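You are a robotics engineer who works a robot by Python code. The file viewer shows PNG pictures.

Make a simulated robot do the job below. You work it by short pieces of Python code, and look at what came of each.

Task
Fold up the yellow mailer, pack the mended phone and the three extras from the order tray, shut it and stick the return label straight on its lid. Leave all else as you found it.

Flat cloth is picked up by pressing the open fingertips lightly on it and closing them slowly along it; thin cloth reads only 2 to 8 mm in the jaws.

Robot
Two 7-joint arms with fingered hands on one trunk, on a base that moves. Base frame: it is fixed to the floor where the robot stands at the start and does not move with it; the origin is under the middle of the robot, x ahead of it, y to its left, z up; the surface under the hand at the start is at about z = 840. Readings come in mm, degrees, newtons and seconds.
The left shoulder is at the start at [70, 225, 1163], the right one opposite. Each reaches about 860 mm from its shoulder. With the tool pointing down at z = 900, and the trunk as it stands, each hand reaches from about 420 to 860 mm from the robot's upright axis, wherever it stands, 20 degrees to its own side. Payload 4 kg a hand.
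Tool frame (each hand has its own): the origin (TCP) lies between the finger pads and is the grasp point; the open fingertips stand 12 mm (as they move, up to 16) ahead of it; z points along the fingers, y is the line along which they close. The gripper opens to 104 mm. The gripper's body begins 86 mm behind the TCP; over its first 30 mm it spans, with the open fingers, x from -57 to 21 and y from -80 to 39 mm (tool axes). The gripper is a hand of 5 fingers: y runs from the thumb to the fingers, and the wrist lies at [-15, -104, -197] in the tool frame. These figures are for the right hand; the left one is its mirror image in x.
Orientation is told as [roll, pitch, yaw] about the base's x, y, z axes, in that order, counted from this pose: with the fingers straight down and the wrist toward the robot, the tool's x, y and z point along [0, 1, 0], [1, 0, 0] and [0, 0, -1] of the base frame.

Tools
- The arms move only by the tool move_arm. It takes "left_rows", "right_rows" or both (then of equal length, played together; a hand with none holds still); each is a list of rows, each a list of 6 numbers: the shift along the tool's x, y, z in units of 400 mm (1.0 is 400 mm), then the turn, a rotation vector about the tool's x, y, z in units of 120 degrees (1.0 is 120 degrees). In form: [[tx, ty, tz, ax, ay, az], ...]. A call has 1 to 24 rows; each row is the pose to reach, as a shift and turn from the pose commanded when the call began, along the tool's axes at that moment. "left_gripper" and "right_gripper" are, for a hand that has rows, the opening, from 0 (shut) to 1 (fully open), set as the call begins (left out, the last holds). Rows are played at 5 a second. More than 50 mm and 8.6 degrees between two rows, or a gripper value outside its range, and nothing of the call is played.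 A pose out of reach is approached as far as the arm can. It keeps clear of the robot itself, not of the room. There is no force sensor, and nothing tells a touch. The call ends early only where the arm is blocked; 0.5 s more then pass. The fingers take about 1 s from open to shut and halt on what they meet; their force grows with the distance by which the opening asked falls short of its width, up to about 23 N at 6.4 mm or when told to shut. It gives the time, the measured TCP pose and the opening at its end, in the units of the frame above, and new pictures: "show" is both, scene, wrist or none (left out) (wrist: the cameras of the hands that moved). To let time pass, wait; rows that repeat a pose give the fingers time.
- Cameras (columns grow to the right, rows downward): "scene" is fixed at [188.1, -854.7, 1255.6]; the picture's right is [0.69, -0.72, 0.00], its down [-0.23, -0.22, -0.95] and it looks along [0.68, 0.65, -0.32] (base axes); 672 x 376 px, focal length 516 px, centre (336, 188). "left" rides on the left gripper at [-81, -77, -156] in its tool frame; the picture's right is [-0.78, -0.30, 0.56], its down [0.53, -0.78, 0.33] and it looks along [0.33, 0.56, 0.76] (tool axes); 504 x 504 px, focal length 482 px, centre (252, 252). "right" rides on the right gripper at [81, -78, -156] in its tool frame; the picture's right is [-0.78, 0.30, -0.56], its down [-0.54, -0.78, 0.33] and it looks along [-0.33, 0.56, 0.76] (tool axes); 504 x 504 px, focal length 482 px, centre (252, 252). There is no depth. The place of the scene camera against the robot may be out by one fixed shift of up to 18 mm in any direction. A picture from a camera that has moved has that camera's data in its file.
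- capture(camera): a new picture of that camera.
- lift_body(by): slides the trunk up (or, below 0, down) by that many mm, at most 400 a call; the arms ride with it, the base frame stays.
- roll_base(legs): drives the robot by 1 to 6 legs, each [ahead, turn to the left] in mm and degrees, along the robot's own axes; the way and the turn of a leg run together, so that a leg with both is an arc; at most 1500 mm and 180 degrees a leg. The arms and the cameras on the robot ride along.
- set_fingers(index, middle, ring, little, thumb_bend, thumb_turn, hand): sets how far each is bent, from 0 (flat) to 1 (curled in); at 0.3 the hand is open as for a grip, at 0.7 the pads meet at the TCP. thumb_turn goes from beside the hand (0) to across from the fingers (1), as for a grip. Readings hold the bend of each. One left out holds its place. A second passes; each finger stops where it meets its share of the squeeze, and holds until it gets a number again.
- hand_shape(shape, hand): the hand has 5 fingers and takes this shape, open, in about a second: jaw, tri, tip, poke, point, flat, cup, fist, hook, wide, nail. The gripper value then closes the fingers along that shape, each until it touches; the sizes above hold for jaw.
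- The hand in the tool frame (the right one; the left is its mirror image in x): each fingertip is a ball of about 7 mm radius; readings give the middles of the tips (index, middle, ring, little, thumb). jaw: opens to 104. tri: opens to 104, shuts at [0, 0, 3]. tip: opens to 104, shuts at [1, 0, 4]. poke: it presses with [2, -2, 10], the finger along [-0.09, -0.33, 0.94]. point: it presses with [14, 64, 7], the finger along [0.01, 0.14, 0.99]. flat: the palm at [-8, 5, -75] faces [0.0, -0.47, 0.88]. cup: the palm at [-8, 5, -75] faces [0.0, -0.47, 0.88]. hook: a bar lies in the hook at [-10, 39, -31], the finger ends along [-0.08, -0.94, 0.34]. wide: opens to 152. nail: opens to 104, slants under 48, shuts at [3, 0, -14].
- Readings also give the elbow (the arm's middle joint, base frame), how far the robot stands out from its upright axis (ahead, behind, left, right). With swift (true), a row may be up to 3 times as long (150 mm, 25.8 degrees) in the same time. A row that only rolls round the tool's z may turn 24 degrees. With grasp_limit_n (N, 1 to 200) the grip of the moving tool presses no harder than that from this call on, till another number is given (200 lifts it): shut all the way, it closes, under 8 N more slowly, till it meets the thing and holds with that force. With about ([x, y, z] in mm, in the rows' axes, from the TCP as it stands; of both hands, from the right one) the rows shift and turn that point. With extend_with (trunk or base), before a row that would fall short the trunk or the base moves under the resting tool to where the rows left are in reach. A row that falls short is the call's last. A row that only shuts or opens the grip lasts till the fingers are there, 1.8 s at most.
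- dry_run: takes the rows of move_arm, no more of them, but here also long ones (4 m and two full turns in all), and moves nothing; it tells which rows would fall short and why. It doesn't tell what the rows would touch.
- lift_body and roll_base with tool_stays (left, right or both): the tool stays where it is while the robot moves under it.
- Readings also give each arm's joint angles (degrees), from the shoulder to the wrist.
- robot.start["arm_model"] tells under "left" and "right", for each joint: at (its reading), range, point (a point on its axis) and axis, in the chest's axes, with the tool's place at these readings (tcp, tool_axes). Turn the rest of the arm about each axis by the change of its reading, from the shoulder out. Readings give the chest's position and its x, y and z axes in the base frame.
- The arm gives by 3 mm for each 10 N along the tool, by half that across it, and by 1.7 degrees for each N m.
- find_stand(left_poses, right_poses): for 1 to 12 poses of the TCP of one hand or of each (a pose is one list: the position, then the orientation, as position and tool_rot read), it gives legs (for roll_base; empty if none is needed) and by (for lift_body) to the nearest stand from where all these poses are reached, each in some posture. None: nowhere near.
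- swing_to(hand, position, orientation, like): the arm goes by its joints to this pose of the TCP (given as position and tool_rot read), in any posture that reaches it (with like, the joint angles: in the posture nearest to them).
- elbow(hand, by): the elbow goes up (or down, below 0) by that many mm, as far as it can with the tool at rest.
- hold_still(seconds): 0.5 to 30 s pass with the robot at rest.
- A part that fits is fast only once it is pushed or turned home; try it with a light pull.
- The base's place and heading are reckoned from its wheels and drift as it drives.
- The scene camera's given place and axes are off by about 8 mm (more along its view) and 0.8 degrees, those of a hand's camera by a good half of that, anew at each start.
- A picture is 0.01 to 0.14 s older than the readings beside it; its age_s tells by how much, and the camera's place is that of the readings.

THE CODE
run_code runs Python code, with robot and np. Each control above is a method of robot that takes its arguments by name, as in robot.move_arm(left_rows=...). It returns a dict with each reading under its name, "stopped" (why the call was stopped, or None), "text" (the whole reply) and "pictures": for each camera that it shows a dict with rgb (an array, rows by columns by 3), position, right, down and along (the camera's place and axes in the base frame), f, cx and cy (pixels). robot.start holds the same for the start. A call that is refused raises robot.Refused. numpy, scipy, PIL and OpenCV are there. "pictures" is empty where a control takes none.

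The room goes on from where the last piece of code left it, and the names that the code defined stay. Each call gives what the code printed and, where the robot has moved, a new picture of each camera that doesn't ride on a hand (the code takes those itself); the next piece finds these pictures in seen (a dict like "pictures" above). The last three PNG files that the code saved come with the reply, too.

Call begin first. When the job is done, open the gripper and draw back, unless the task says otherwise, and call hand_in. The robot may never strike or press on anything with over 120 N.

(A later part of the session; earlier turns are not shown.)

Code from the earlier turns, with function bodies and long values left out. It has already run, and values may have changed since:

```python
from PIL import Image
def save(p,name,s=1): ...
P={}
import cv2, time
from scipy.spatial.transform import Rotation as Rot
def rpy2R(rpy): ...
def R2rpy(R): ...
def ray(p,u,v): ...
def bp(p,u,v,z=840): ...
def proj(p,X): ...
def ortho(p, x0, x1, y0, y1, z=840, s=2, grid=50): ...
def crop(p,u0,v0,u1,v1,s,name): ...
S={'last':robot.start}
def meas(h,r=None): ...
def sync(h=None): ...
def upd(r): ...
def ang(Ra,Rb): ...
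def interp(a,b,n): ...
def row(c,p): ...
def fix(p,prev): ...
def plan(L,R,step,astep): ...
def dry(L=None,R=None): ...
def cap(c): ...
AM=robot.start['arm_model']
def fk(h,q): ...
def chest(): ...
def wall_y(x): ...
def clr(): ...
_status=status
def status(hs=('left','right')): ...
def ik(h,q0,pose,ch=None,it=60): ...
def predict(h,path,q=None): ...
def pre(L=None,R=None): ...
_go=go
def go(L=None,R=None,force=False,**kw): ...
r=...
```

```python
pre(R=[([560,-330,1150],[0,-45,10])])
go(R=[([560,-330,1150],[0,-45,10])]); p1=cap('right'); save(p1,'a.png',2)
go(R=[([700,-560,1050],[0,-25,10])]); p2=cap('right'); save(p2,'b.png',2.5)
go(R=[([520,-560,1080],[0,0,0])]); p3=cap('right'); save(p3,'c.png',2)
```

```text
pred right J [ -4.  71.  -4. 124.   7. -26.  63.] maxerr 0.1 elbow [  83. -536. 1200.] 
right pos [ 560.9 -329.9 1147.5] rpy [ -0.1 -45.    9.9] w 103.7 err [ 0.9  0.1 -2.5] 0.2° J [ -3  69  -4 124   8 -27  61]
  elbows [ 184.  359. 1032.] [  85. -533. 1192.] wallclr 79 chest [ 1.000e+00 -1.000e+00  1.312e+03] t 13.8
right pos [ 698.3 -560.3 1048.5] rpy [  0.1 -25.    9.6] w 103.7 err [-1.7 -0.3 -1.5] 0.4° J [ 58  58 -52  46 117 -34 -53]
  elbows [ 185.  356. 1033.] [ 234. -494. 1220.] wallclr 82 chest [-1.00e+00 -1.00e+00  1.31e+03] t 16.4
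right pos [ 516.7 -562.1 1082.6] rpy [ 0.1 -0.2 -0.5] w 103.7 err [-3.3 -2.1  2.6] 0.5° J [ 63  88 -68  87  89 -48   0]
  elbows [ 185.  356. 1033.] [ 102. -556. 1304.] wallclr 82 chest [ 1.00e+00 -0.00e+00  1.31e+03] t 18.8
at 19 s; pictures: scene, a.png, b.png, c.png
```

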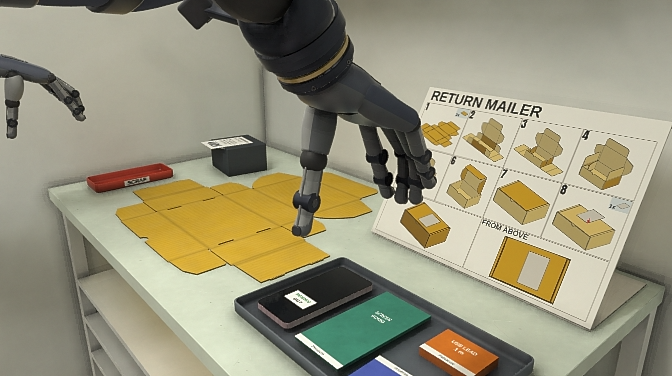

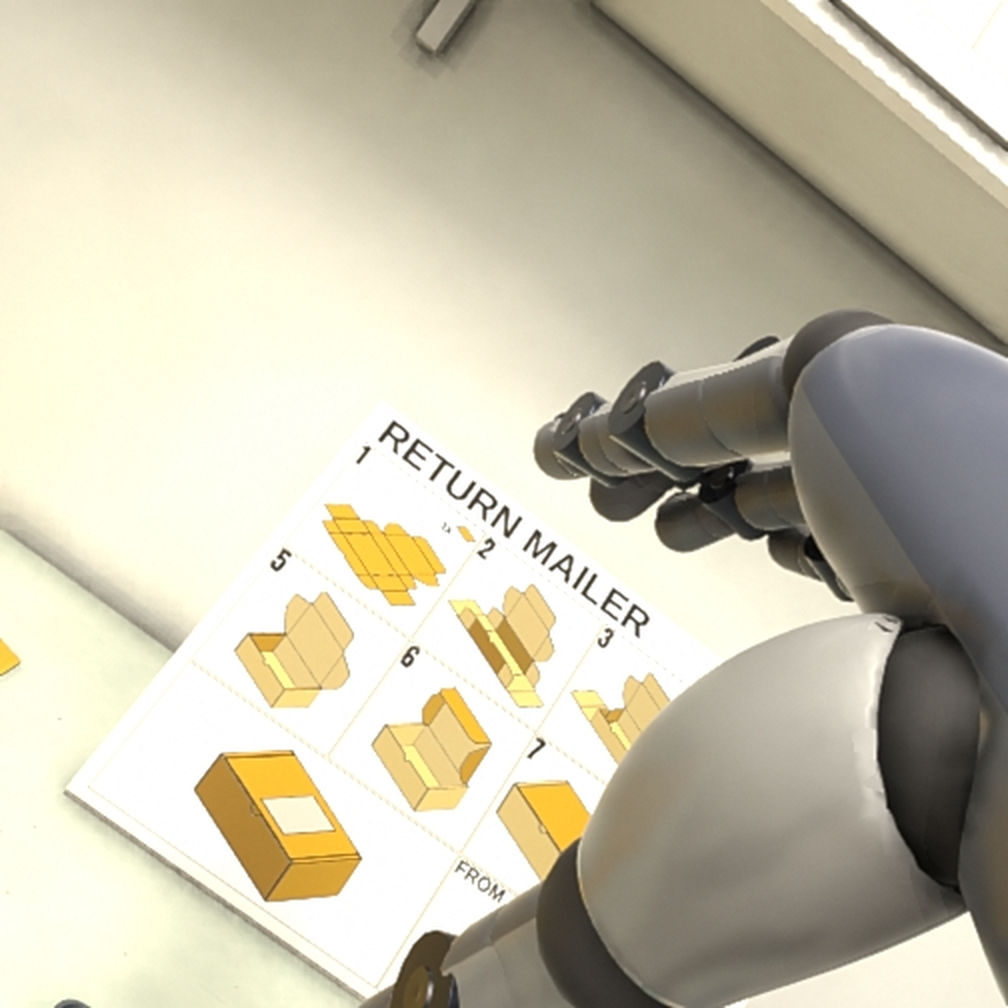

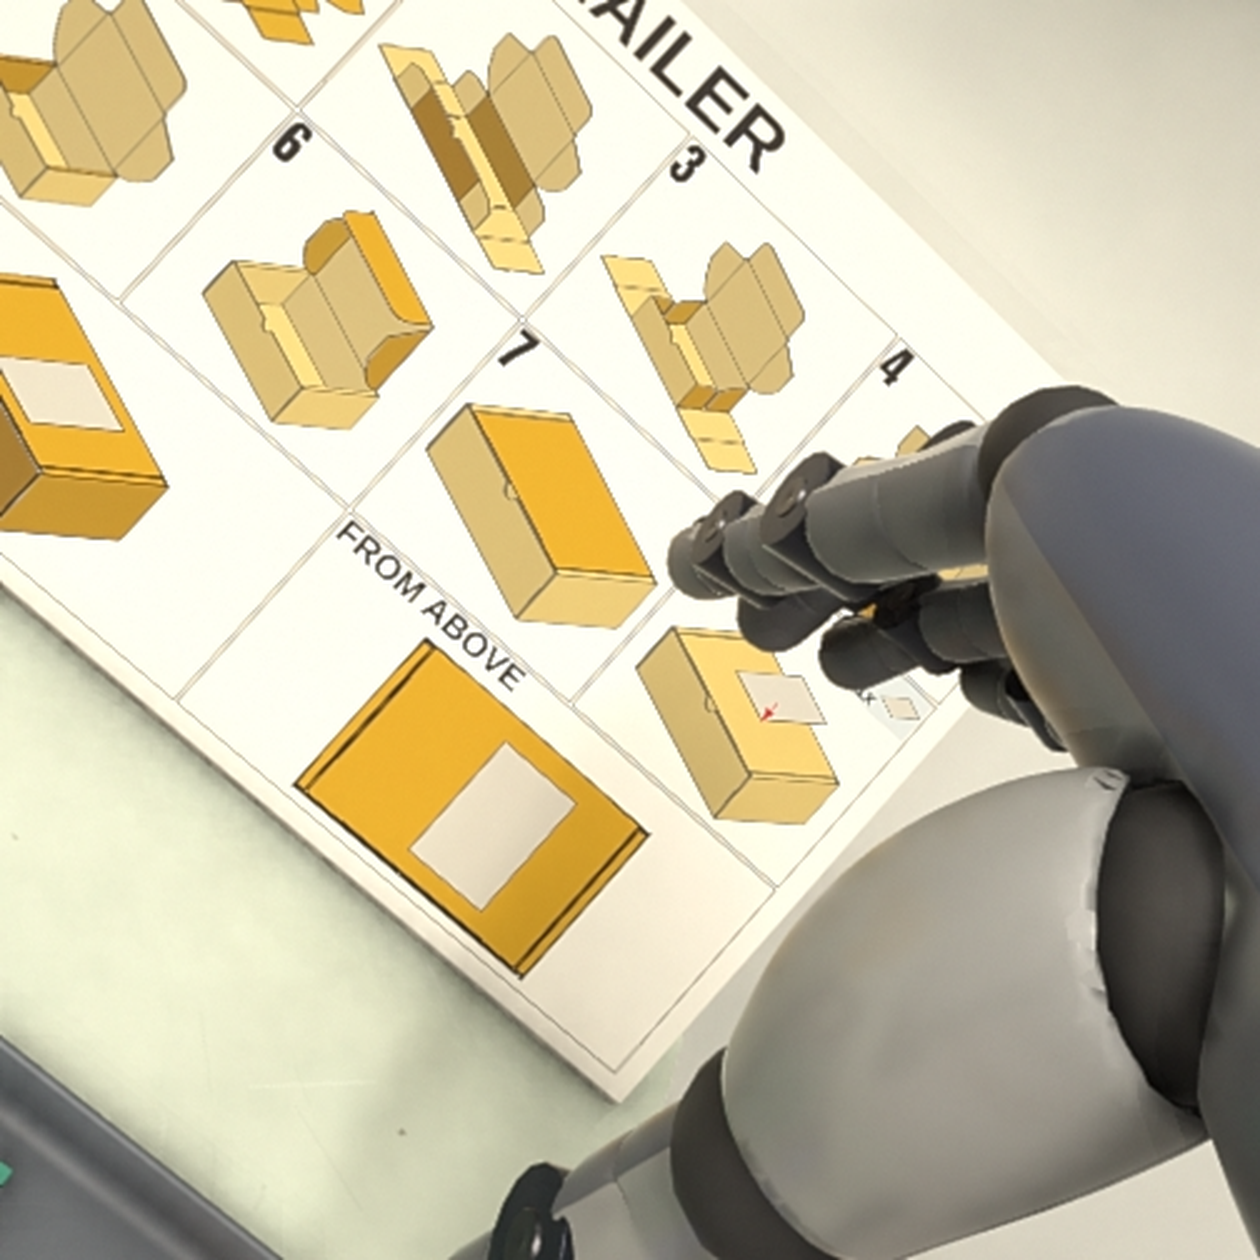

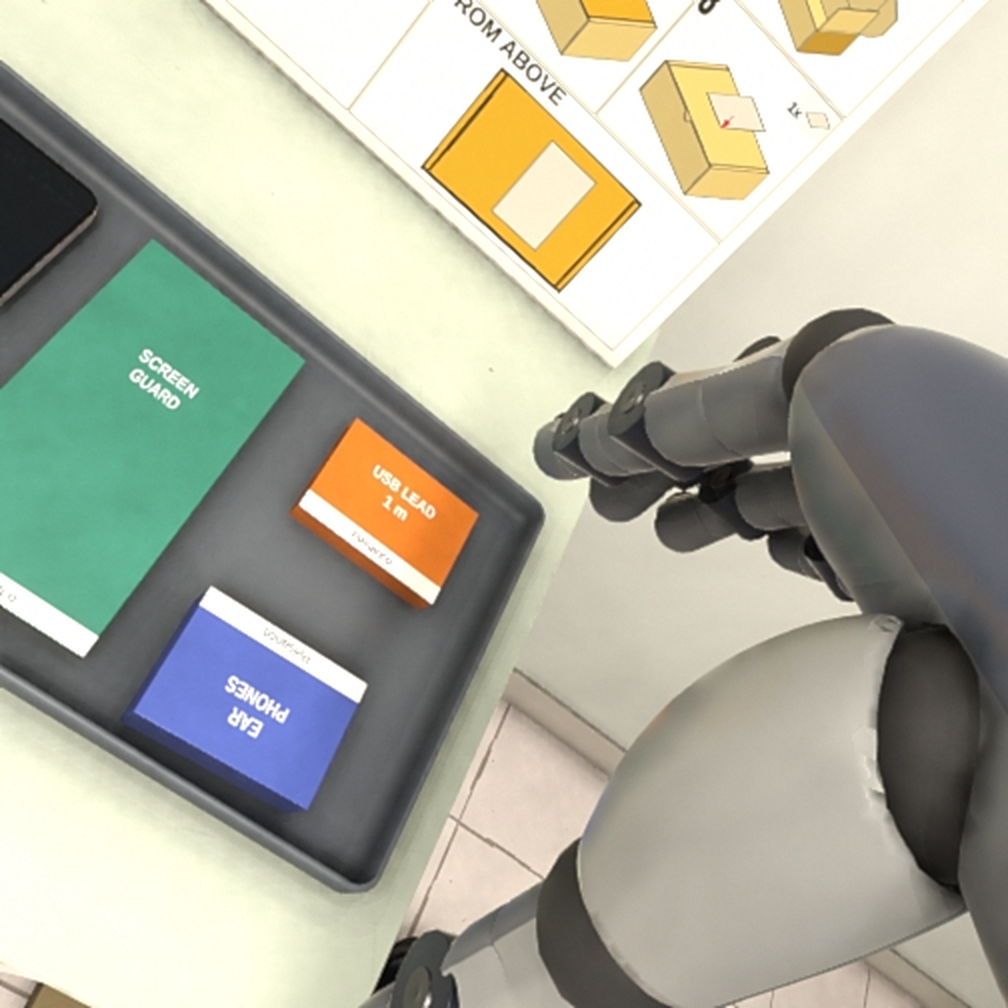

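```python
def hitplane(p,u,v,n,d):
    r=ray(p,u,v); t=(d-p['position']@n)/(r@n); return p['position']+t*r
n=np.array([np.cos(np.radians(-5.5)),np.sin(np.radians(-5.5)),0]); d=n@np.array([1180,401,0])+10
for uv in [(595,5),(1005,345),(430,50)]: print(hitplane(p1,uv[0]/2,uv[1]/2,n,d).round())
def goc(L=None,R=None,**kw):
    # free-air move: resync first
    if L is not None: sync('left')
    if R is not None: sync('right')
    return go(L=L,R=R,**kw)
CAL=[]
ims=[]
for pose in [([560,-260,1100],[0,0,30]),([600,-150,1130],[0,-10,45]),([650,-100,1000],[0,-10,60]),([620,-180,960],[0,-20,25]),([700,-200,1050],[0,-15,30]),([600,-100,1100],[0,5,0])]:
    goc(R=pose); p=cap('right'); CAL.append(p); ims.append(p['rgb'])
Image.fromarray(np.vstack([np.hstack(ims[:3]),np.hstack(ims[3:])])).save('a.png')
```

```text
[1128. -241. 1424.]
[1091. -628. 1420.]
[1136. -165. 1329.]
right pos [ 561.7 -255.  1097.3] rpy [-0.4  0.3 30.4] w 103.7 err [ 1.7  5.  -2.7] 0.6° J [ 69  62 -66 105  74 -61  12]
  elbows [ 187.  357. 1031.] [ 232. -509. 1258.] wallclr 81 chest [   0.    0. 1312.] t 21.1
right pos [ 603.9 -149.4 1125. ] rpy [  0.5 -10.3  44.7] w 103.7 err [ 3.9  0.6 -5. ] 0.6° J [ 70  49 -65  99  78 -54   1]
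  elbows [ 184.  353. 1030.] [ 292. -463. 1243.] wallclr 85 chest [0.000e+00 1.000e+00 1.313e+03] t 22.8
right pos [ 647.3 -101.2 1003.8] rpy [ 0.  -9.8 59.8] w 103.7 err [-2.7 -1.2  3.8] 0.3° J [ 62  33 -67  73  90 -49 -34]
  elbows [ 185.  353. 1029.] [ 328. -389. 1186.] wallclr 85 chest [1.000e+00 1.000e+00 1.312e+03] t 24.3
right pos [ 618.3 -183.2  958.8] rpy [ -0.4 -20.   25.2] w 103.7 err [-1.7 -3.2 -1.2] 0.4° J [ 40  47 -57  97  32 -33  30]
  elbows [ 183.  351. 1030.] [ 230. -458. 1137.] wallclr 87 chest [  -0.    0. 1313.] t 26.2
right pos [ 699.6 -200.1 1051. ] rpy [  0.4 -15.4  30.1] w 103.7 err [-0.4 -0.1  1. ] 0.6° J [ 62  42 -63  79  68 -41   2]
  elbows [ 183.  351. 1030.] [ 301. -434. 1204.] wallclr 87 chest [-1.000e+00 -1.000e+00  1.314e+03] t 27.5
right pos [ 602.5  -98.3 1098.4] rpy [-0.3  5.  -0.4] w 103.7 err [ 2.5  1.7 -1.6] 0.5° J [ 73  29 -68  96  48 -89  59]
  elbows [ 184.  354. 1029.] [ 358. -369. 1230.] wallclr 84 chest [   0.    2. 1311.] t 29.1
at 29 s; pictures: scene, a.png
```

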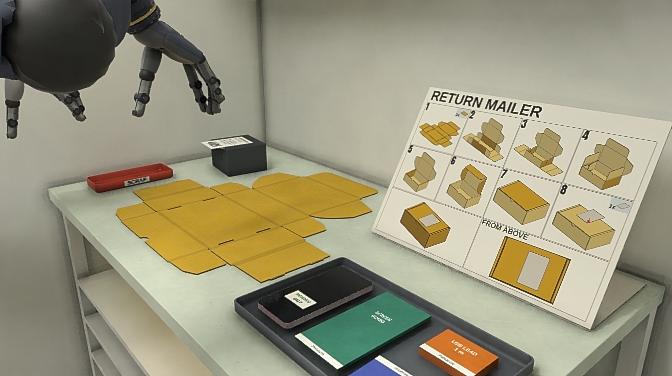

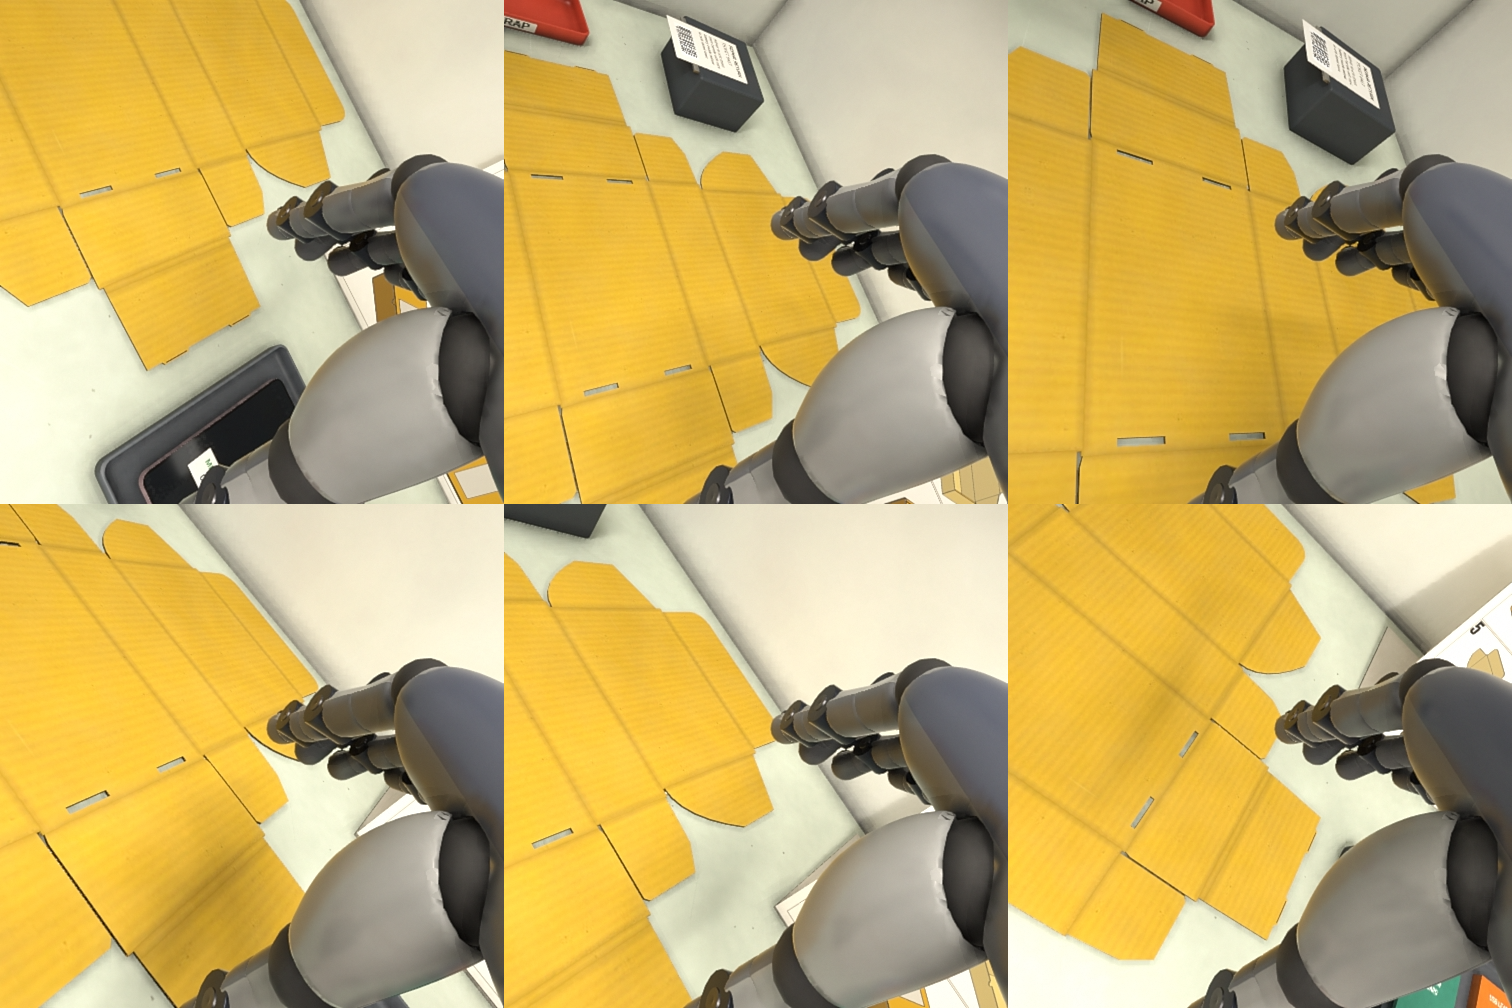

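```python
def hold(s=0.5,q=False):
    r=upd(robot.hold_still(seconds=s))
    if not q: status()
    return r
hold(1.0)
sync()
go(R=([520,-300,1080],[0,0,0])); hold(1.0)
go(R=([560,-200,1000],[0,0,20])); hold(1.0)
p=cap('right'); CAL.append(p)
go(R=([520,-300,1080],[0,0,0])); hold(1.0)
pre(L=[([600,200,1050],[0,0,-20]),([600,150,1100],[0,-10,-40]),([680,150,1000],[0,-10,-40]),([600,80,1080],[0,5,0])])
```

```text
left pos [ 494.6  175.7 1047.6] rpy [-1.3 -7.5 -3.8] w 103.7 err [-1.   0.1 -0.5] 0.1° J [ 18  24 -19 130  15 -94  28]
right pos [ 603.2  -98.7 1098.6] rpy [-0.3  5.2 -0.2] w 103.7 err [ 3.2  1.3 -1.4] 0.4° J [ 73  29 -68  96  48 -89  58]
  elbows [ 184.  354. 1029.] [ 358. -369. 1230.] wallclr 84 chest [1.000e+00 1.000e+00 1.311e+03] t 30.1
right pos [ 522.  -300.5 1081.5] rpy [-0.1  0.1 -0.1] w 103.7 err [ 2.  -0.5  1.5] 0.2° J [ 59  69 -60 119  53 -71  50]
  elbows [ 185.  356. 1030.] [ 190. -528. 1253.] wallclr 82 chest [1.000e+00 0.000e+00 1.313e+03] t 32.1
left pos [ 494.4  175.5 1047.7] rpy [-1.3 -7.5 -3.8] w 103.7 err [-0.2 -0.2  0.1] 0.0° J [ 18  24 -19 130  15 -94  28]
right pos [ 520.4 -300.1 1082.1] rpy [ 0.   0.  -0.1] w 103.7 err [ 0.4 -0.1  2.1] 0.1° J [ 59  69 -60 119  53 -71  50]
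  elbows [ 185.  356. 1030.] [ 189. -526. 1251.] wallclr 82 chest [ 1.000e+00 -0.000e+00  1.313e+03] t 33.1
right pos [ 557.8 -196.5 1001.2] rpy [ 0.   0.4 20.1] w 103.7 err [-2.2  3.5  1.2] 0.4° J [ 58  52 -68 107  50 -60  36]
  elbows [ 182.  354. 1029.] [ 254. -477. 1203.] wallclr 84 chest [ 1.000e+00 -0.000e+00  1.311e+03] t 34.3
left pos [ 494.6  175.7 1047.5] rpy [-1.3 -7.5 -3.8] w 103.7 err [ 0.   0.  -0.1] 0.0° J [ 18  24 -19 130  15 -94  28]
right pos [ 557.7 -196.6 1001.2] rpy [ 0.1  0.3 20.1] w 103.7 err [-2.3  3.4  1.2] 0.3° J [ 58  52 -68 107  50 -60  36]
  elbows [ 182.  354. 1029.] [ 254. -477. 1203.] wallclr 84 chest [   0.   -0. 1311.] t 35.3
right pos [ 520.9 -299.8 1082.1] rpy [0.2 0.  0. ] w 103.7 err [0.9 0.2 2.1] 0.2° J [ 61  69 -62 119  53 -70  51]
  elbows [ 184.  353. 1028.] [ 193. -529. 1254.] wallclr 85 chest [  -0.   -2. 1312.] t 36.5
left pos [ 495.1  176.2 1048.3] rpy [-1.3 -7.5 -3.8] w 103.7 err [0.5 0.5 0.7] 0.0° J [ 18  24 -19 130  15 -94  28]
right pos [ 521.1 -300.  1081.9] rpy [0.1 0.  0.1] w 103.7 err [1.1 0.  1.9] 0.1° J [ 61  69 -62 119  54 -70  51]
  elbows [ 184.  353. 1028.] [ 191. -526. 1254.] wallclr 85 chest [   0.   -2. 1312.] t 37.5
pred left J [  46.    6.  -29.   95.   12. -104.   31.] maxerr 0.0 elbow [ 319.  247. 1096.] minwallclr 74
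at 37 s; pictures: scene
```

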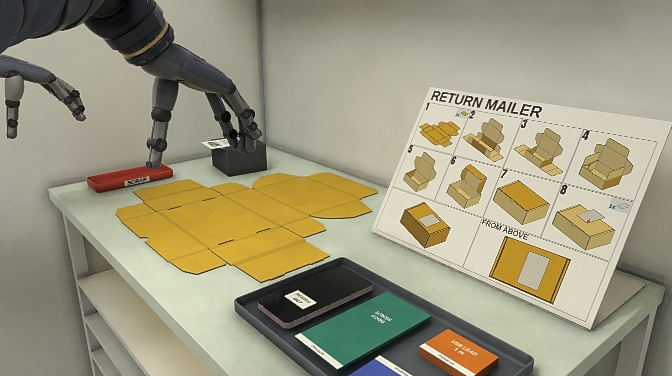

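```python
ims=[]
for pose in [([600,200,1050],[0,0,-20]),([600,150,1100],[0,-10,-40]),([680,150,1000],[0,-10,-40]),([600,80,1080],[0,5,0]),([580,100,970],[0,0,-20]),([700,230,1040],[0,-15,-10])]:
    go(L=pose); hold(0.5,True); p=cap('left'); CAL.append(p); ims.append(p['rgb'])
Image.fromarray(np.vstack([np.hstack(ims[:3]),np.hstack(ims[3:])])).save('a.png')
```

```text
left pos [ 600.7  198.4 1048.1] rpy [ -0.4   0.  -20. ] w 103.7 err [ 0.7 -1.6 -1.9] 0.4° J [ 37  24 -19  99  35 -88   5]
  elbows [ 267.  357. 1082.] [ 191. -526. 1254.] wallclr 73 chest [  -0.   -2. 1312.] t 38.8
left pos [ 602.5  151.2 1099.7] rpy [  0.  -10.  -40.2] w 103.7 err [ 2.5  1.2 -0.3] 0.2° J [ 40  24 -18 100  49 -83 -10]
  elbows [ 280.  351. 1091.] [ 191. -526. 1254.] wallclr 78 chest [ 1.000e+00 -0.000e+00  1.311e+03] t 40.6
left pos [678.1 147.6 999.4] rpy [ -0.2  -9.9 -40.3] w 103.7 err [-1.9 -2.4 -0.6] 0.4° J [ 42  18 -21  75  48 -67 -25]
  elbows [ 294.  322. 1085.] [ 191. -526. 1254.] wallclr 106 chest [   0.    0. 1311.] t 42.4
left pos [ 600.5   79.1 1082.1] rpy [ 0.   4.7 -0.1] w 103.7 err [ 0.5 -0.9  2.1] 0.3° J [  50   12  -37   95   20 -102   38]
  elbows [ 332.  280. 1120.] [ 192. -528. 1255.] wallclr 144 chest [  -0.   -2. 1313.] t 44.7
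left pos [580.4 102.3 972.2] rpy [ -0.1   0.1 -20.3] w 103.7 err [0.4 2.3 2.2] 0.3° J [ 35  22 -38  99  27 -77  21]
  elbows [ 258.  340. 1069.] [ 192. -528. 1255.] wallclr 91 chest [1.000e+00 1.000e+00 1.312e+03] t 46.5
left pos [ 701.4  230.6 1042.9] rpy [ -0.1 -15.2 -10. ] w 103.7 err [1.4 0.6 2.9] 0.2° J [ 42  29 -28  85  31 -60  15]
  elbows [ 279.  380. 1104.] [ 192. -528. 1255.] wallclr 49 chest [   0.   -0. 1312.] t 48.8
at 49 s; pictures: scene, a.png
```

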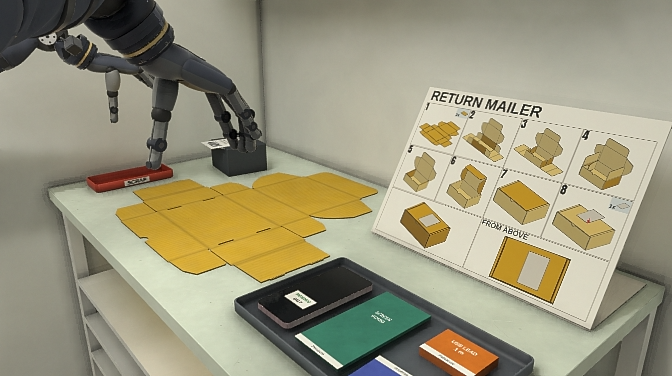

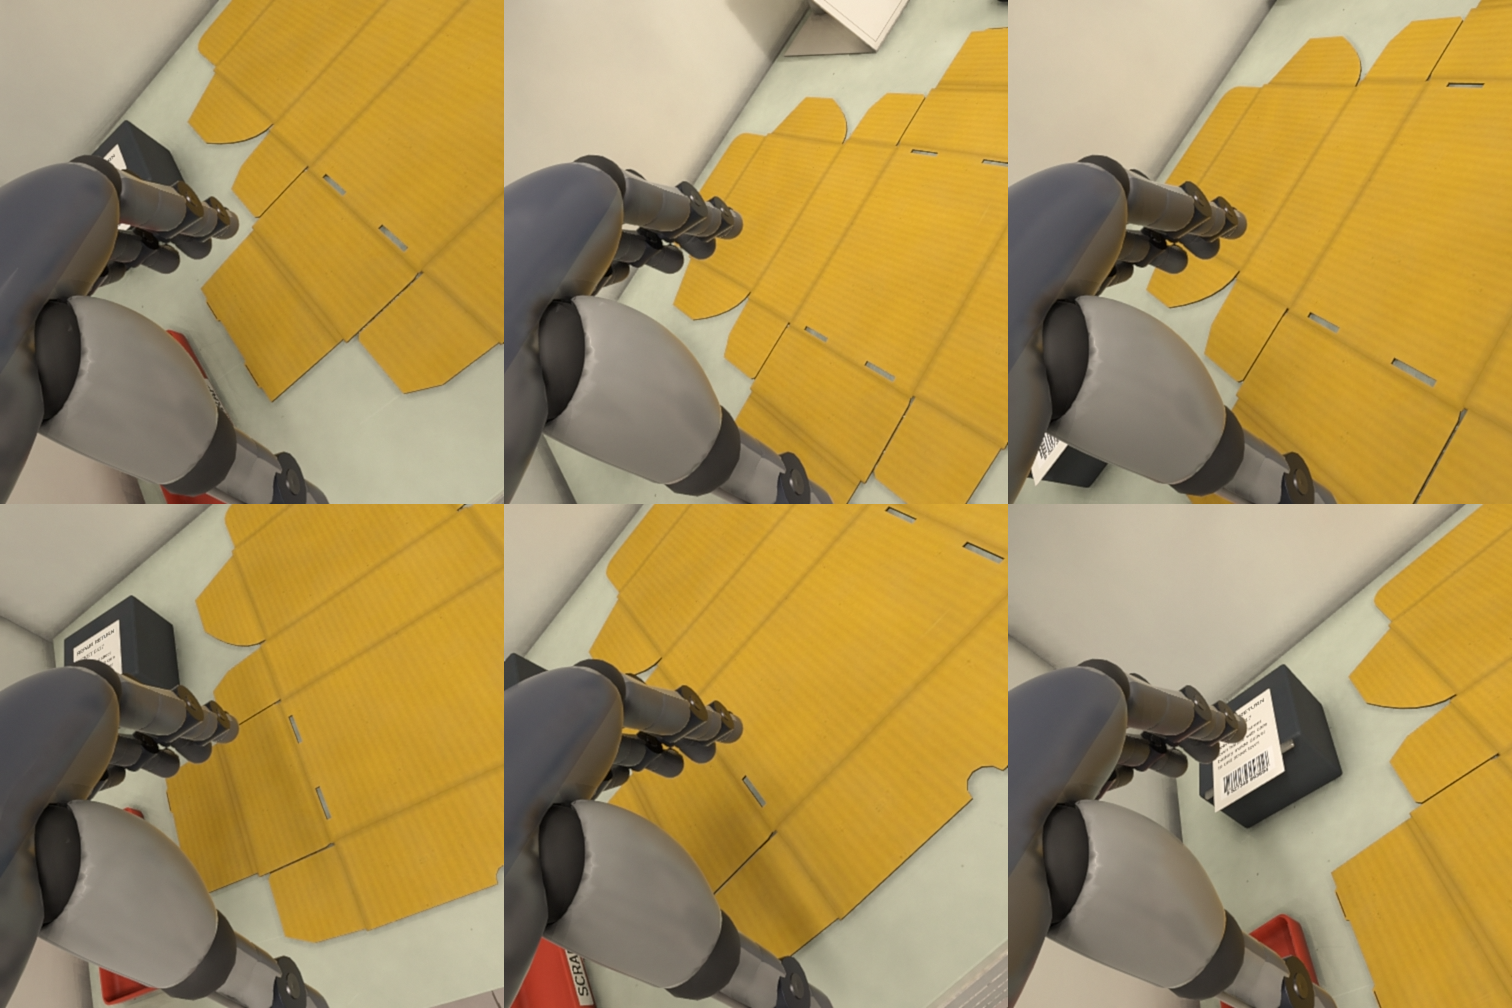

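```python
CAL=[P['left'],P['right']]+CAL
hm=np.ones((504,504),np.uint8)
cv2.fillPoly(hm,[np.array([(260,215),(290,188),(325,175),(385,160),(420,148),(504,165),(504,504),(170,504),(200,460),(255,440),(275,405),(300,360),(370,312),(400,300),(330,285),(290,265),(260,235)])],0)
HM={'right':hm,'left':hm[:,::-1].copy()}
def grid_pts(x0,x1,y0,y1,z,s,org=(0,0),yaw=0):
    W=int(round((y1-y0)*s));H=int(round((x1-x0)*s))
    v=y1-np.arange(W)/s; u=x1-np.arange(H)/s
    U,V=np.meshgrid(u,v,indexing='ij'); c,sn=np.cos(np.radians(yaw)),np.sin(np.radians(yaw))
    return np.stack([org[0]+c*U-sn*V,org[1]+sn*U+c*V,np.full_like(U,z)],-1)
def samp(p,X,img=None):
    uv=proj(p,X).astype(np.float32); img=p['rgb'] if img is None else img
    im=cv2.remap(img,uv[...,0],uv[...,1],cv2.INTER_CUBIC)
    m=HM[p['cam']] if p['cam']!='scene' else np.ones(p['rgb'].shape[:2],np.uint8)
    ok=cv2.remap(m,uv[...,0],uv[...,1],cv2.INTER_NEAREST)>0
    ok&=((X-p['position'])@p['along'])>0
    return im,ok
def drawgrid(im,x0,x1,y0,y1,s,grid=50):
    H,W=im.shape[:2]; ov=im.copy()
    for x in np.arange(np.ceil(x0/grid)*grid,x1,grid):
        r=int(round((x1-x)*s)); cv2.line(ov,(0,r),(W,r),(0,0,255),1)
    for y in np.arange(np.ceil(y0/grid)*grid,y1,grid):
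        c=int(round((y1-y)*s)); cv2.line(ov,(c,0),(c,H),(0,0,255),1)
    im=cv2.addWeighted(ov,.3,im,.7,0)
    for x in np.arange(np.ceil(x0/grid)*grid,x1,grid): cv2.putText(im,str(int(x)),(2,int((x1-x)*s)-2),0,0.45,(255,0,0),1)
    for y in np.arange(np.ceil(y0/grid)*grid,y1,grid): cv2.putText(im,str(int(y)),(int((y1-y)*s)+2,12),0,0.45,(255,0,0),1)
    return im
def mosaic(ps,x0,x1,y0,y1,z,s,org=(0,0),yaw=0,grid=50):
    X=grid_pts(x0,x1,y0,y1,z,s,org,yaw); acc=np.zeros(X.shape); ws=np.zeros(X.shape[:2])
    for p in ps:
        im,ok=samp(p,X); d=X-p['position']; r=np.linalg.norm(d,axis=-1)
        w=ok*(np.abs(d[...,2])/r**3*1e5)**3
        acc+=im*w[...,None]; ws+=w
    im=(acc/np.maximum(ws,1e-12)[...,None]).astype(np.uint8)
    return drawgrid(im,x0,x1,y0,y1,s,grid) if grid else im
Image.fromarray(mosaic(CAL,-200,450,-320,320,842,2,(732,2),-5.5)).save('a.png')
```

```text
at 49 s; pictures: a.png
```

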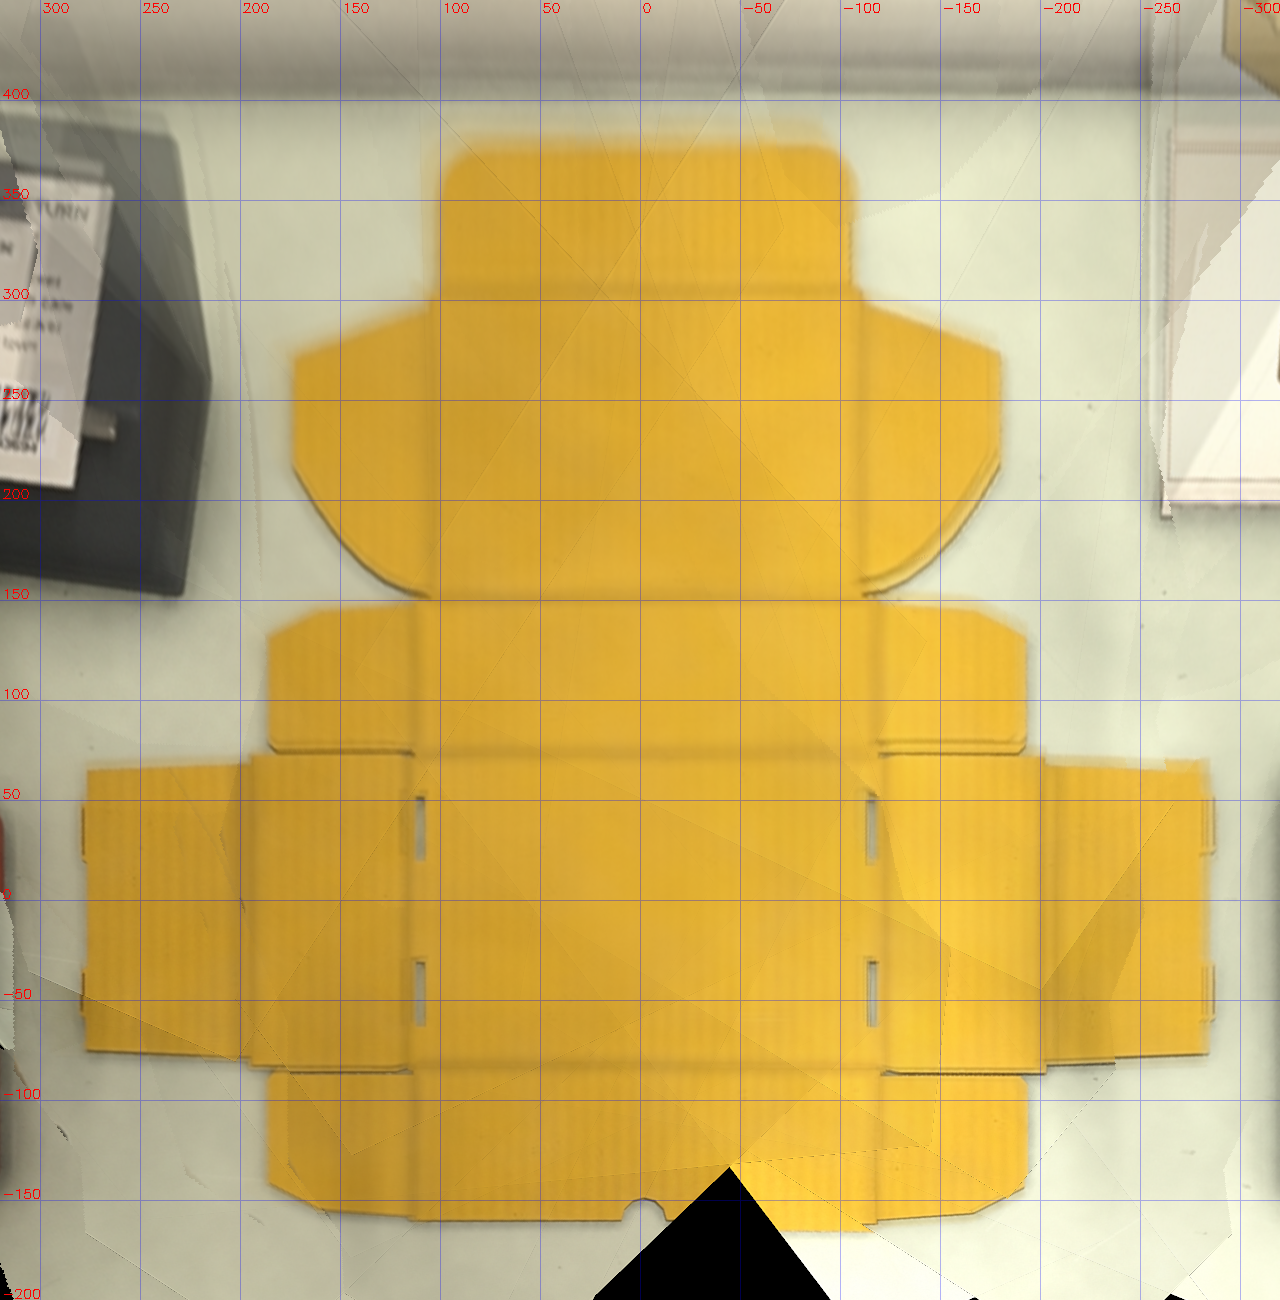

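```python
from scipy.optimize import least_squares
def B2W(u,v,z,org,yaw):
    c,sn=np.cos(np.radians(yaw)),np.sin(np.radians(yaw)); return np.array([org[0]+c*u-sn*v,org[1]+sn*u+c*v,z])
LMuv=[(36,110),(-47,110),(36,-116),(-47,-116),(-75,277),(65,277),(-77,-284),(65,-284),(273,173),(273,-180),(-142,186),(-143,-193),(132,186),(132,-193),(-152,-2),(152,120),(152,-125),(370,92),(370,-100),(-85,190),(-87,-197),(74,190),(74,-197)]
LM=np.array([B2W(u,v,842,(732,2),-5.5) for u,v in LMuv])
CAL.append(cap('scene')); CAL.append(P['scene'])
CORR={c:np.zeros(6) for c in ['left','right','scene']}
def corr(p,x=None):
    x=CORR[p['cam']] if x is None else x
    raw=p.get('raw',p); A=np.stack([raw['right'],raw['down'],raw['along']],1)
    q=dict(p); q['raw']=raw; q['position']=raw['position']+A@x[:3]
    A2=A@Rot.from_rotvec(np.radians(x[3:6])).as_matrix()
    q['right'],q['down'],q['along']=A2.T
    return q
def yel(im):
    f=im.astype(np.float32); y=f[...,0]-f[...,2]; return np.clip(y/max(np.percentile(y,90),100),0.15,0.8)
def observe(LM,ps,hw=20,sr=22):
    obs=[]; s=3
    for j,X in enumerate(LM):
        G=grid_pts(-hw,hw,-hw,hw,X[2],s,X[:2],-5.5); G2=grid_pts(-hw-sr,hw+sr,-hw-sr,hw+sr,X[2],s,X[:2],-5.5)
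        best=None
        for i,p in enumerate(ps):
            im,ok=samp(p,G); d=X-p['position']; w=abs(d[2])/np.linalg.norm(d)**3
            if ok.all() and (best is None or w>best[0]): best=(w,i,yel(im))
        if best is None: continue
        for i,p in enumerate(ps):
            im,ok=samp(p,G2); 
            if ok.mean()<0.6: continue
            m=cv2.matchTemplate(cv2.GaussianBlur(yel(im),(0,0),1.5),cv2.GaussianBlur(best[2],(0,0),1.5),cv2.TM_CCOEFF_NORMED)
            r,c=np.unravel_index(m.argmax(),m.shape)
            if m.max()<0.8 or not ok[r:r+2*hw*s,c:c+2*hw*s].all(): continue
            Y=G2[r+hw*s,c+hw*s]; obs.append((i,j,*proj(p,Y)))
    return obs
for it in range(2):
    ps=[corr(p) for p in CAL]; obs=observe(LM,ps,sr=38 if it==0 else 6); 
    cams=['left','right','scene']; nL=len(LM); LM0=LM.copy()
    def res(x):
        C={c:x[6*k:6*k+6] for k,c in enumerate(cams)}; L=x[19:].reshape(-1,3); q=[corr(p,C[p['cam']]) for p in CAL]
        r=[(proj(q[i],L[j])-[u,v])/1.0 for i,j,u,v in obs]
        pr=[C['left']/[3,3,3,.4,.4,.4],C['right']/[3,3,3,.4,.4,.4],C['scene']/[12,12,12,.6,.6,.6],(L[:4,2]-x[18])/0.3,(L[4:,2]-x[18])/4,((L-LM0)[:,:2]/30).ravel()]
        return np.concatenate(r+pr)
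    x0=np.r_[CORR['left'],CORR['right'],CORR['scene'],842,LM.ravel()]
    sol=least_squares(res,x0,loss='soft_l1',f_scale=1.0); x=sol.x
    for k,c in enumerate(cams): CORR[c]=x[6*k:6*k+6]
    LM=x[19:].reshape(-1,3); rr=res(x)[:2*len(obs)]
    print(len(obs),'rms',np.sqrt(np.mean(rr**2)),'med',np.median(abs(rr)),'z',x[18]); print({c:CORR[c].round(2) for c in cams})
for j in range(nL): print(LMuv[j],LM[j].round(1),sum(o[1]==j for o in obs))
print([ (i,CAL[i]['cam'],sum(o[0]==i for o in obs)) for i in range(len(CAL))])
```

```text
155 rms 0.8895933691814174 med 0.3076657892756032 z 845.4149931602965
{'left': array([ 1.37,  1.06,  2.68, -0.01,  0.04,  0.02]), 'right': array([-5.83, -3.26,  9.85, -0.33,  0.11, -0.34]), 'scene': array([ 1.76, -1.26,  5.54, -0.55, -0.46, -0.09])}
154 rms 1.0060227535690218 med 0.3199041440126962 z 845.1708676904824
{'left': array([ 1.55,  1.61,  2.88,  0.01,  0.08, -0.02]), 'right': array([-6.08, -2.84,  9.96, -0.28,  0.08, -0.35]), 'scene': array([-0.32, -2.69,  5.53, -0.65, -0.35, -0.1 ])}
(36, 110) [774.  108.5 845.2] 7
(-47, 110) [693.  116.6 845.2] 8
(36, -116) [ 753.5 -114.4  845.1] 10
(-47, -116) [ 671.9 -105.2  845.2] 8
(-75, 277) [678.7 282.  846.7] 3
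(65, 277) [817.4 269.5 847. ] 6
(-77, -284) [ 626.4 -265.9  844.9] 5
(65, -284) [ 759.6 -282.3  845.8] 6
(273, 173) [1013.8  148.   846.3] 8
(273, -180) [ 973.8 -197.5  844.9] 7
(-142, 186) [604.3 200.9 846. ] 4
(-143, -193) [ 569.4 -171.7  845. ] 4
(132, 186) [874.7 174.9 846.8] 6
(132, -193) [ 839.9 -197.7  845.2] 7
(-152, -2) [579.1  51.6 820.1] 4
(152, 120) [892.1 108.4 844. ] 10
(152, -125) [ 864.4 -133.8  844.6] 10
(370, 92) [1100.5   59.9  846.5] 7
(370, -100) [1082.9 -123.3  845.1] 7
(-85, 190) [657.9 199.3 847.1] 6
(-87, -197) [ 625.6 -179.7  845.5] 6
(74, 190) [818.6 184.7 846.3] 7
(74, -197) [ 783.6 -196.2  845.2] 8
[(0, 'left', 7), (1, 'right', 5), (2, 'right', 8), (3, 'right', 10), (4, 'right', 7), (5, 'right', 8), (6, 'right', 8), (7, 'right', 9), (8, 'right', 8), (9, 'left', 8), (10, 'left', 11), (11, 'left', 8), (12, 'left', 6), (13, 'left', 3), (14, 'left', 6), (15, 'scene', 21), (16, 'scene', 21)]
at 49 s; pictures: none, as the robot has not moved
```

```python
def tipsW(h,r=None):
    r=r or S['last']; p,R=meas(h,r); return p+np.array(r[h+'_fingertips'])@R.T
def overlay(p,balls=(),lines=(),box=None,s=2,col=(255,0,0)):
    u0,v0,u1,v1=box or (0,0,p['rgb'].shape[1],p['rgb'].shape[0])
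    im=cv2.resize(p['rgb'][v0:v1,u0:u1],None,fx=s,fy=s,interpolation=cv2.INTER_CUBIC)
    f=lambda X:((proj(p,X)-[u0,v0]+0.5)*s-0.5)
    for X in balls:
        z=(X-p['position'])@p['along']
        if z<20: continue
        c=f(X); cv2.circle(im,(int(round(c[0])),int(round(c[1]))),int(round(7*p['f']/z*s)),col,1,cv2.LINE_AA)
    for L in lines:
        L=np.array(L)
        if (((L-p['position'])@p['along'])<20).any(): continue
        cv2.polylines(im,[np.round(f(L)*8).astype(np.int32)],False,(0,0,255),1,cv2.LINE_AA,3)
    return im
pr=cap('right'); pl=cap('left')
rows=[]
for f in [lambda p:p,corr]:
    rows.append(np.hstack([overlay(f(pl),tipsW('left'),box=(100,170,260,290),s=5),overlay(f(pr),tipsW('right'),box=(244,170,404,290),s=5)]))
Image.fromarray(np.vstack(rows)).save('a.png')
Image.fromarray(overlay(corr(cap('scene')),list(tipsW('left'))+list(tipsW('right')),box=(60,30,300,200),s=6)).save('b.png')
```

```text
at 49 s; pictures: a.png, b.png
```

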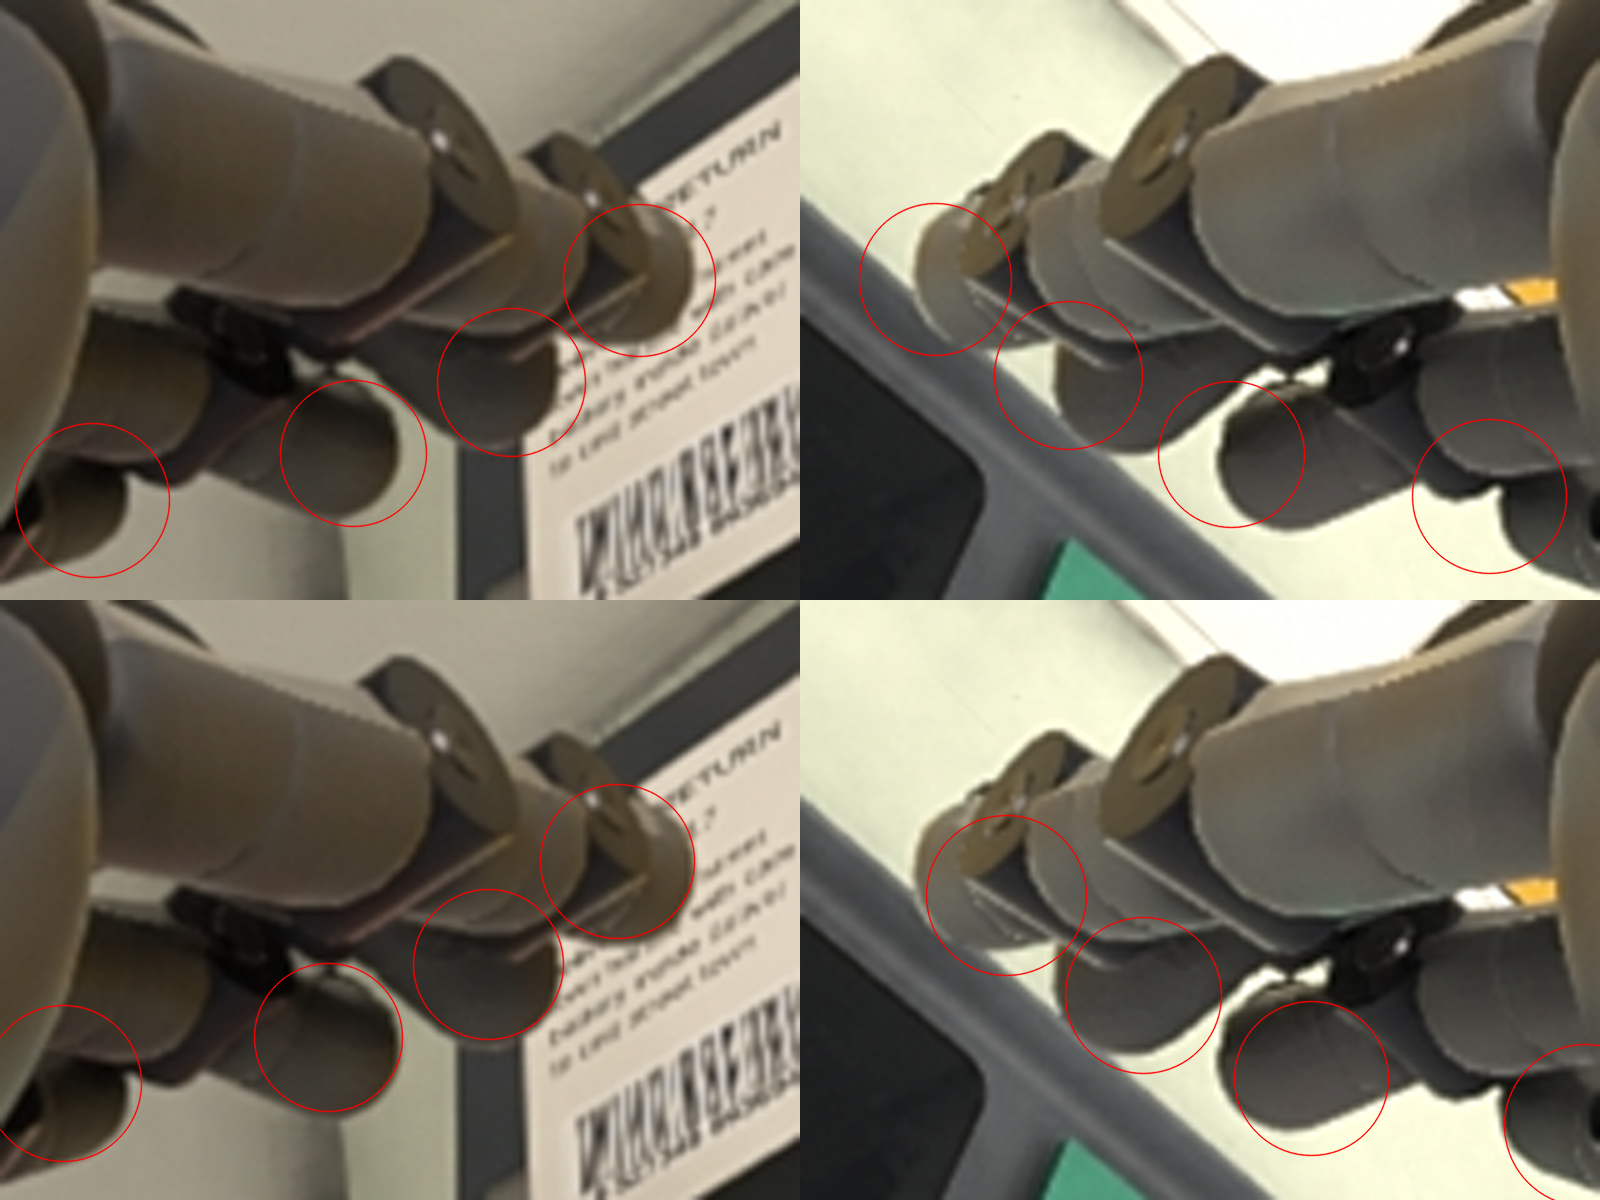

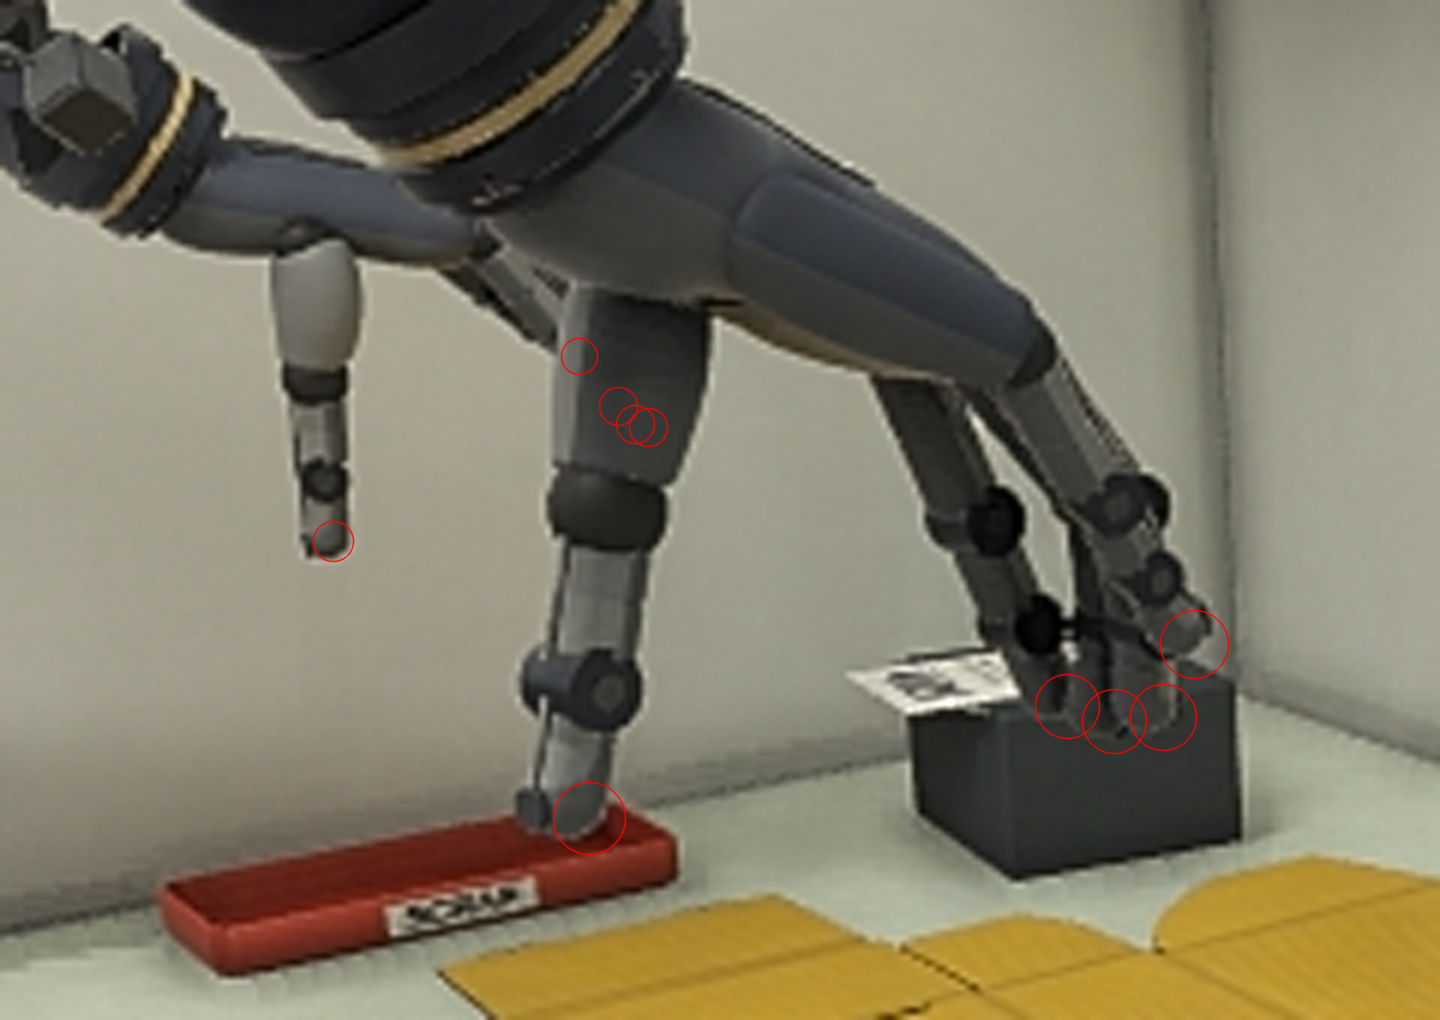

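```python
FT=[]
for (cu,cv),k in zip([(988,275),(1129,380),(1290,457)],range(3)): FT.append((pr,tipsW('right')[k],244+(cu-800)/5-0.4,170+cv/5-0.4))
for (cu,cv),k in zip([(620,268),(486,370),(326,445)],range(3)): FT.append((pl,tipsW('left')[k],100+cu/5-0.4,170+cv/5-0.4))
obs2=[o for o in obs if o[1]!=14]
def res2(x):
    C={c:x[6*k:6*k+6] for k,c in enumerate(cams)}; L=x[19:].reshape(-1,3); q=[corr(p,C[p['cam']]) for p in CAL]
    r=[(proj(q[i],L[j])-[u,v])/1.0 for i,j,u,v in obs2]
    r+=[(proj(corr(p,C[p['cam']]),X)-[u,v])/0.8 for p,X,u,v in FT]
    pr_=[C['left']/[3,3,5,.4,.4,.4],C['right']/[3,3,5,.4,.4,.4],C['scene']/[12,12,12,.6,.6,.6],(L[:4,2]-x[18])/0.3,(L[4:,2]-x[18])/4,((L-LM0)[:,:2]/30).ravel()]
    return np.concatenate(r+pr_)
sol=least_squares(res2,x,loss='soft_l1'); x=sol.x
for k,c in enumerate(cams): CORR[c]=x[6*k:6*k+6]
LM=x[19:].reshape(-1,3); rr=res2(x)
print('med',np.median(abs(rr[:2*len(obs2)])),'z',x[18],rr[2*len(obs2):2*len(obs2)+12].round(1)); print({c:CORR[c].round(2) for c in cams}); print(LM[:4].round(1))
_cap=cap
def cap(c): return corr(_cap(c))
go(L=([520,200,1080],[0,0,-20]),R=([560,-350,1080],[0,0,0]))
ims=[]; SH={}
for sh in ['tri','tip','nail','poke','point','hook','flat','fist']:
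    r=upd(robot.hand_shape(shape=sh,hand='right')); print(sh,r['right_bend'],r['right_fingertips']); SH[sh]=r
    ims.append(cv2.resize(cap('scene')['rgb'][0:210,110:330],None,fx=2,fy=2,interpolation=cv2.INTER_CUBIC))
Image.fromarray(np.vstack([np.hstack(ims[:4]),np.hstack(ims[4:])])).save('a.png')
```

```text
med 0.3061373129732772 z 845.101180570354 [ 0.3  0.4 -0.6 -0.6  1.4  0.8 -0.9 -0.1  0.4  0.4  0.5 -0.1]
{'left': array([1.48, 1.3 , 3.21, 0.09, 0.09, 0.06]), 'right': array([-4.21, -0.95, 10.07, -0.18, -0.03, -0.25]), 'scene': array([-0.01,  0.01,  7.2 , -0.52, -0.32, -0.13])}
[[ 774.8  107.7  845.1]
 [ 693.7  116.   845.1]
 [ 753.9 -115.7  845. ]
 [ 672.3 -106.6  845.1]]
Traceback (most recent call last):
  File "code16", line 18, in <module>
    go(L=([520,200,1080],[0,0,-20]),R=([560,-350,1080],[0,0,0]))
    ~~^^^^^^^^^^^^^^^^^^^^^^^^^^^^^^^^^^^^^^^^^^^^^^^^^^^^^^^^^^
  File "code8", line 36, in go
    if m<22 and m<clr()-3: raise RuntimeError('predicted wall clearance %.0f'%m)
                           ^^^^^^^^^^^^^^^^^^^^^^^^^^^^^^^^^^^^^^^^^^^^^^^^^^^^^
RuntimeError: predicted wall clearance 3
at 49 s; pictures: none, as the robot has not moved
```

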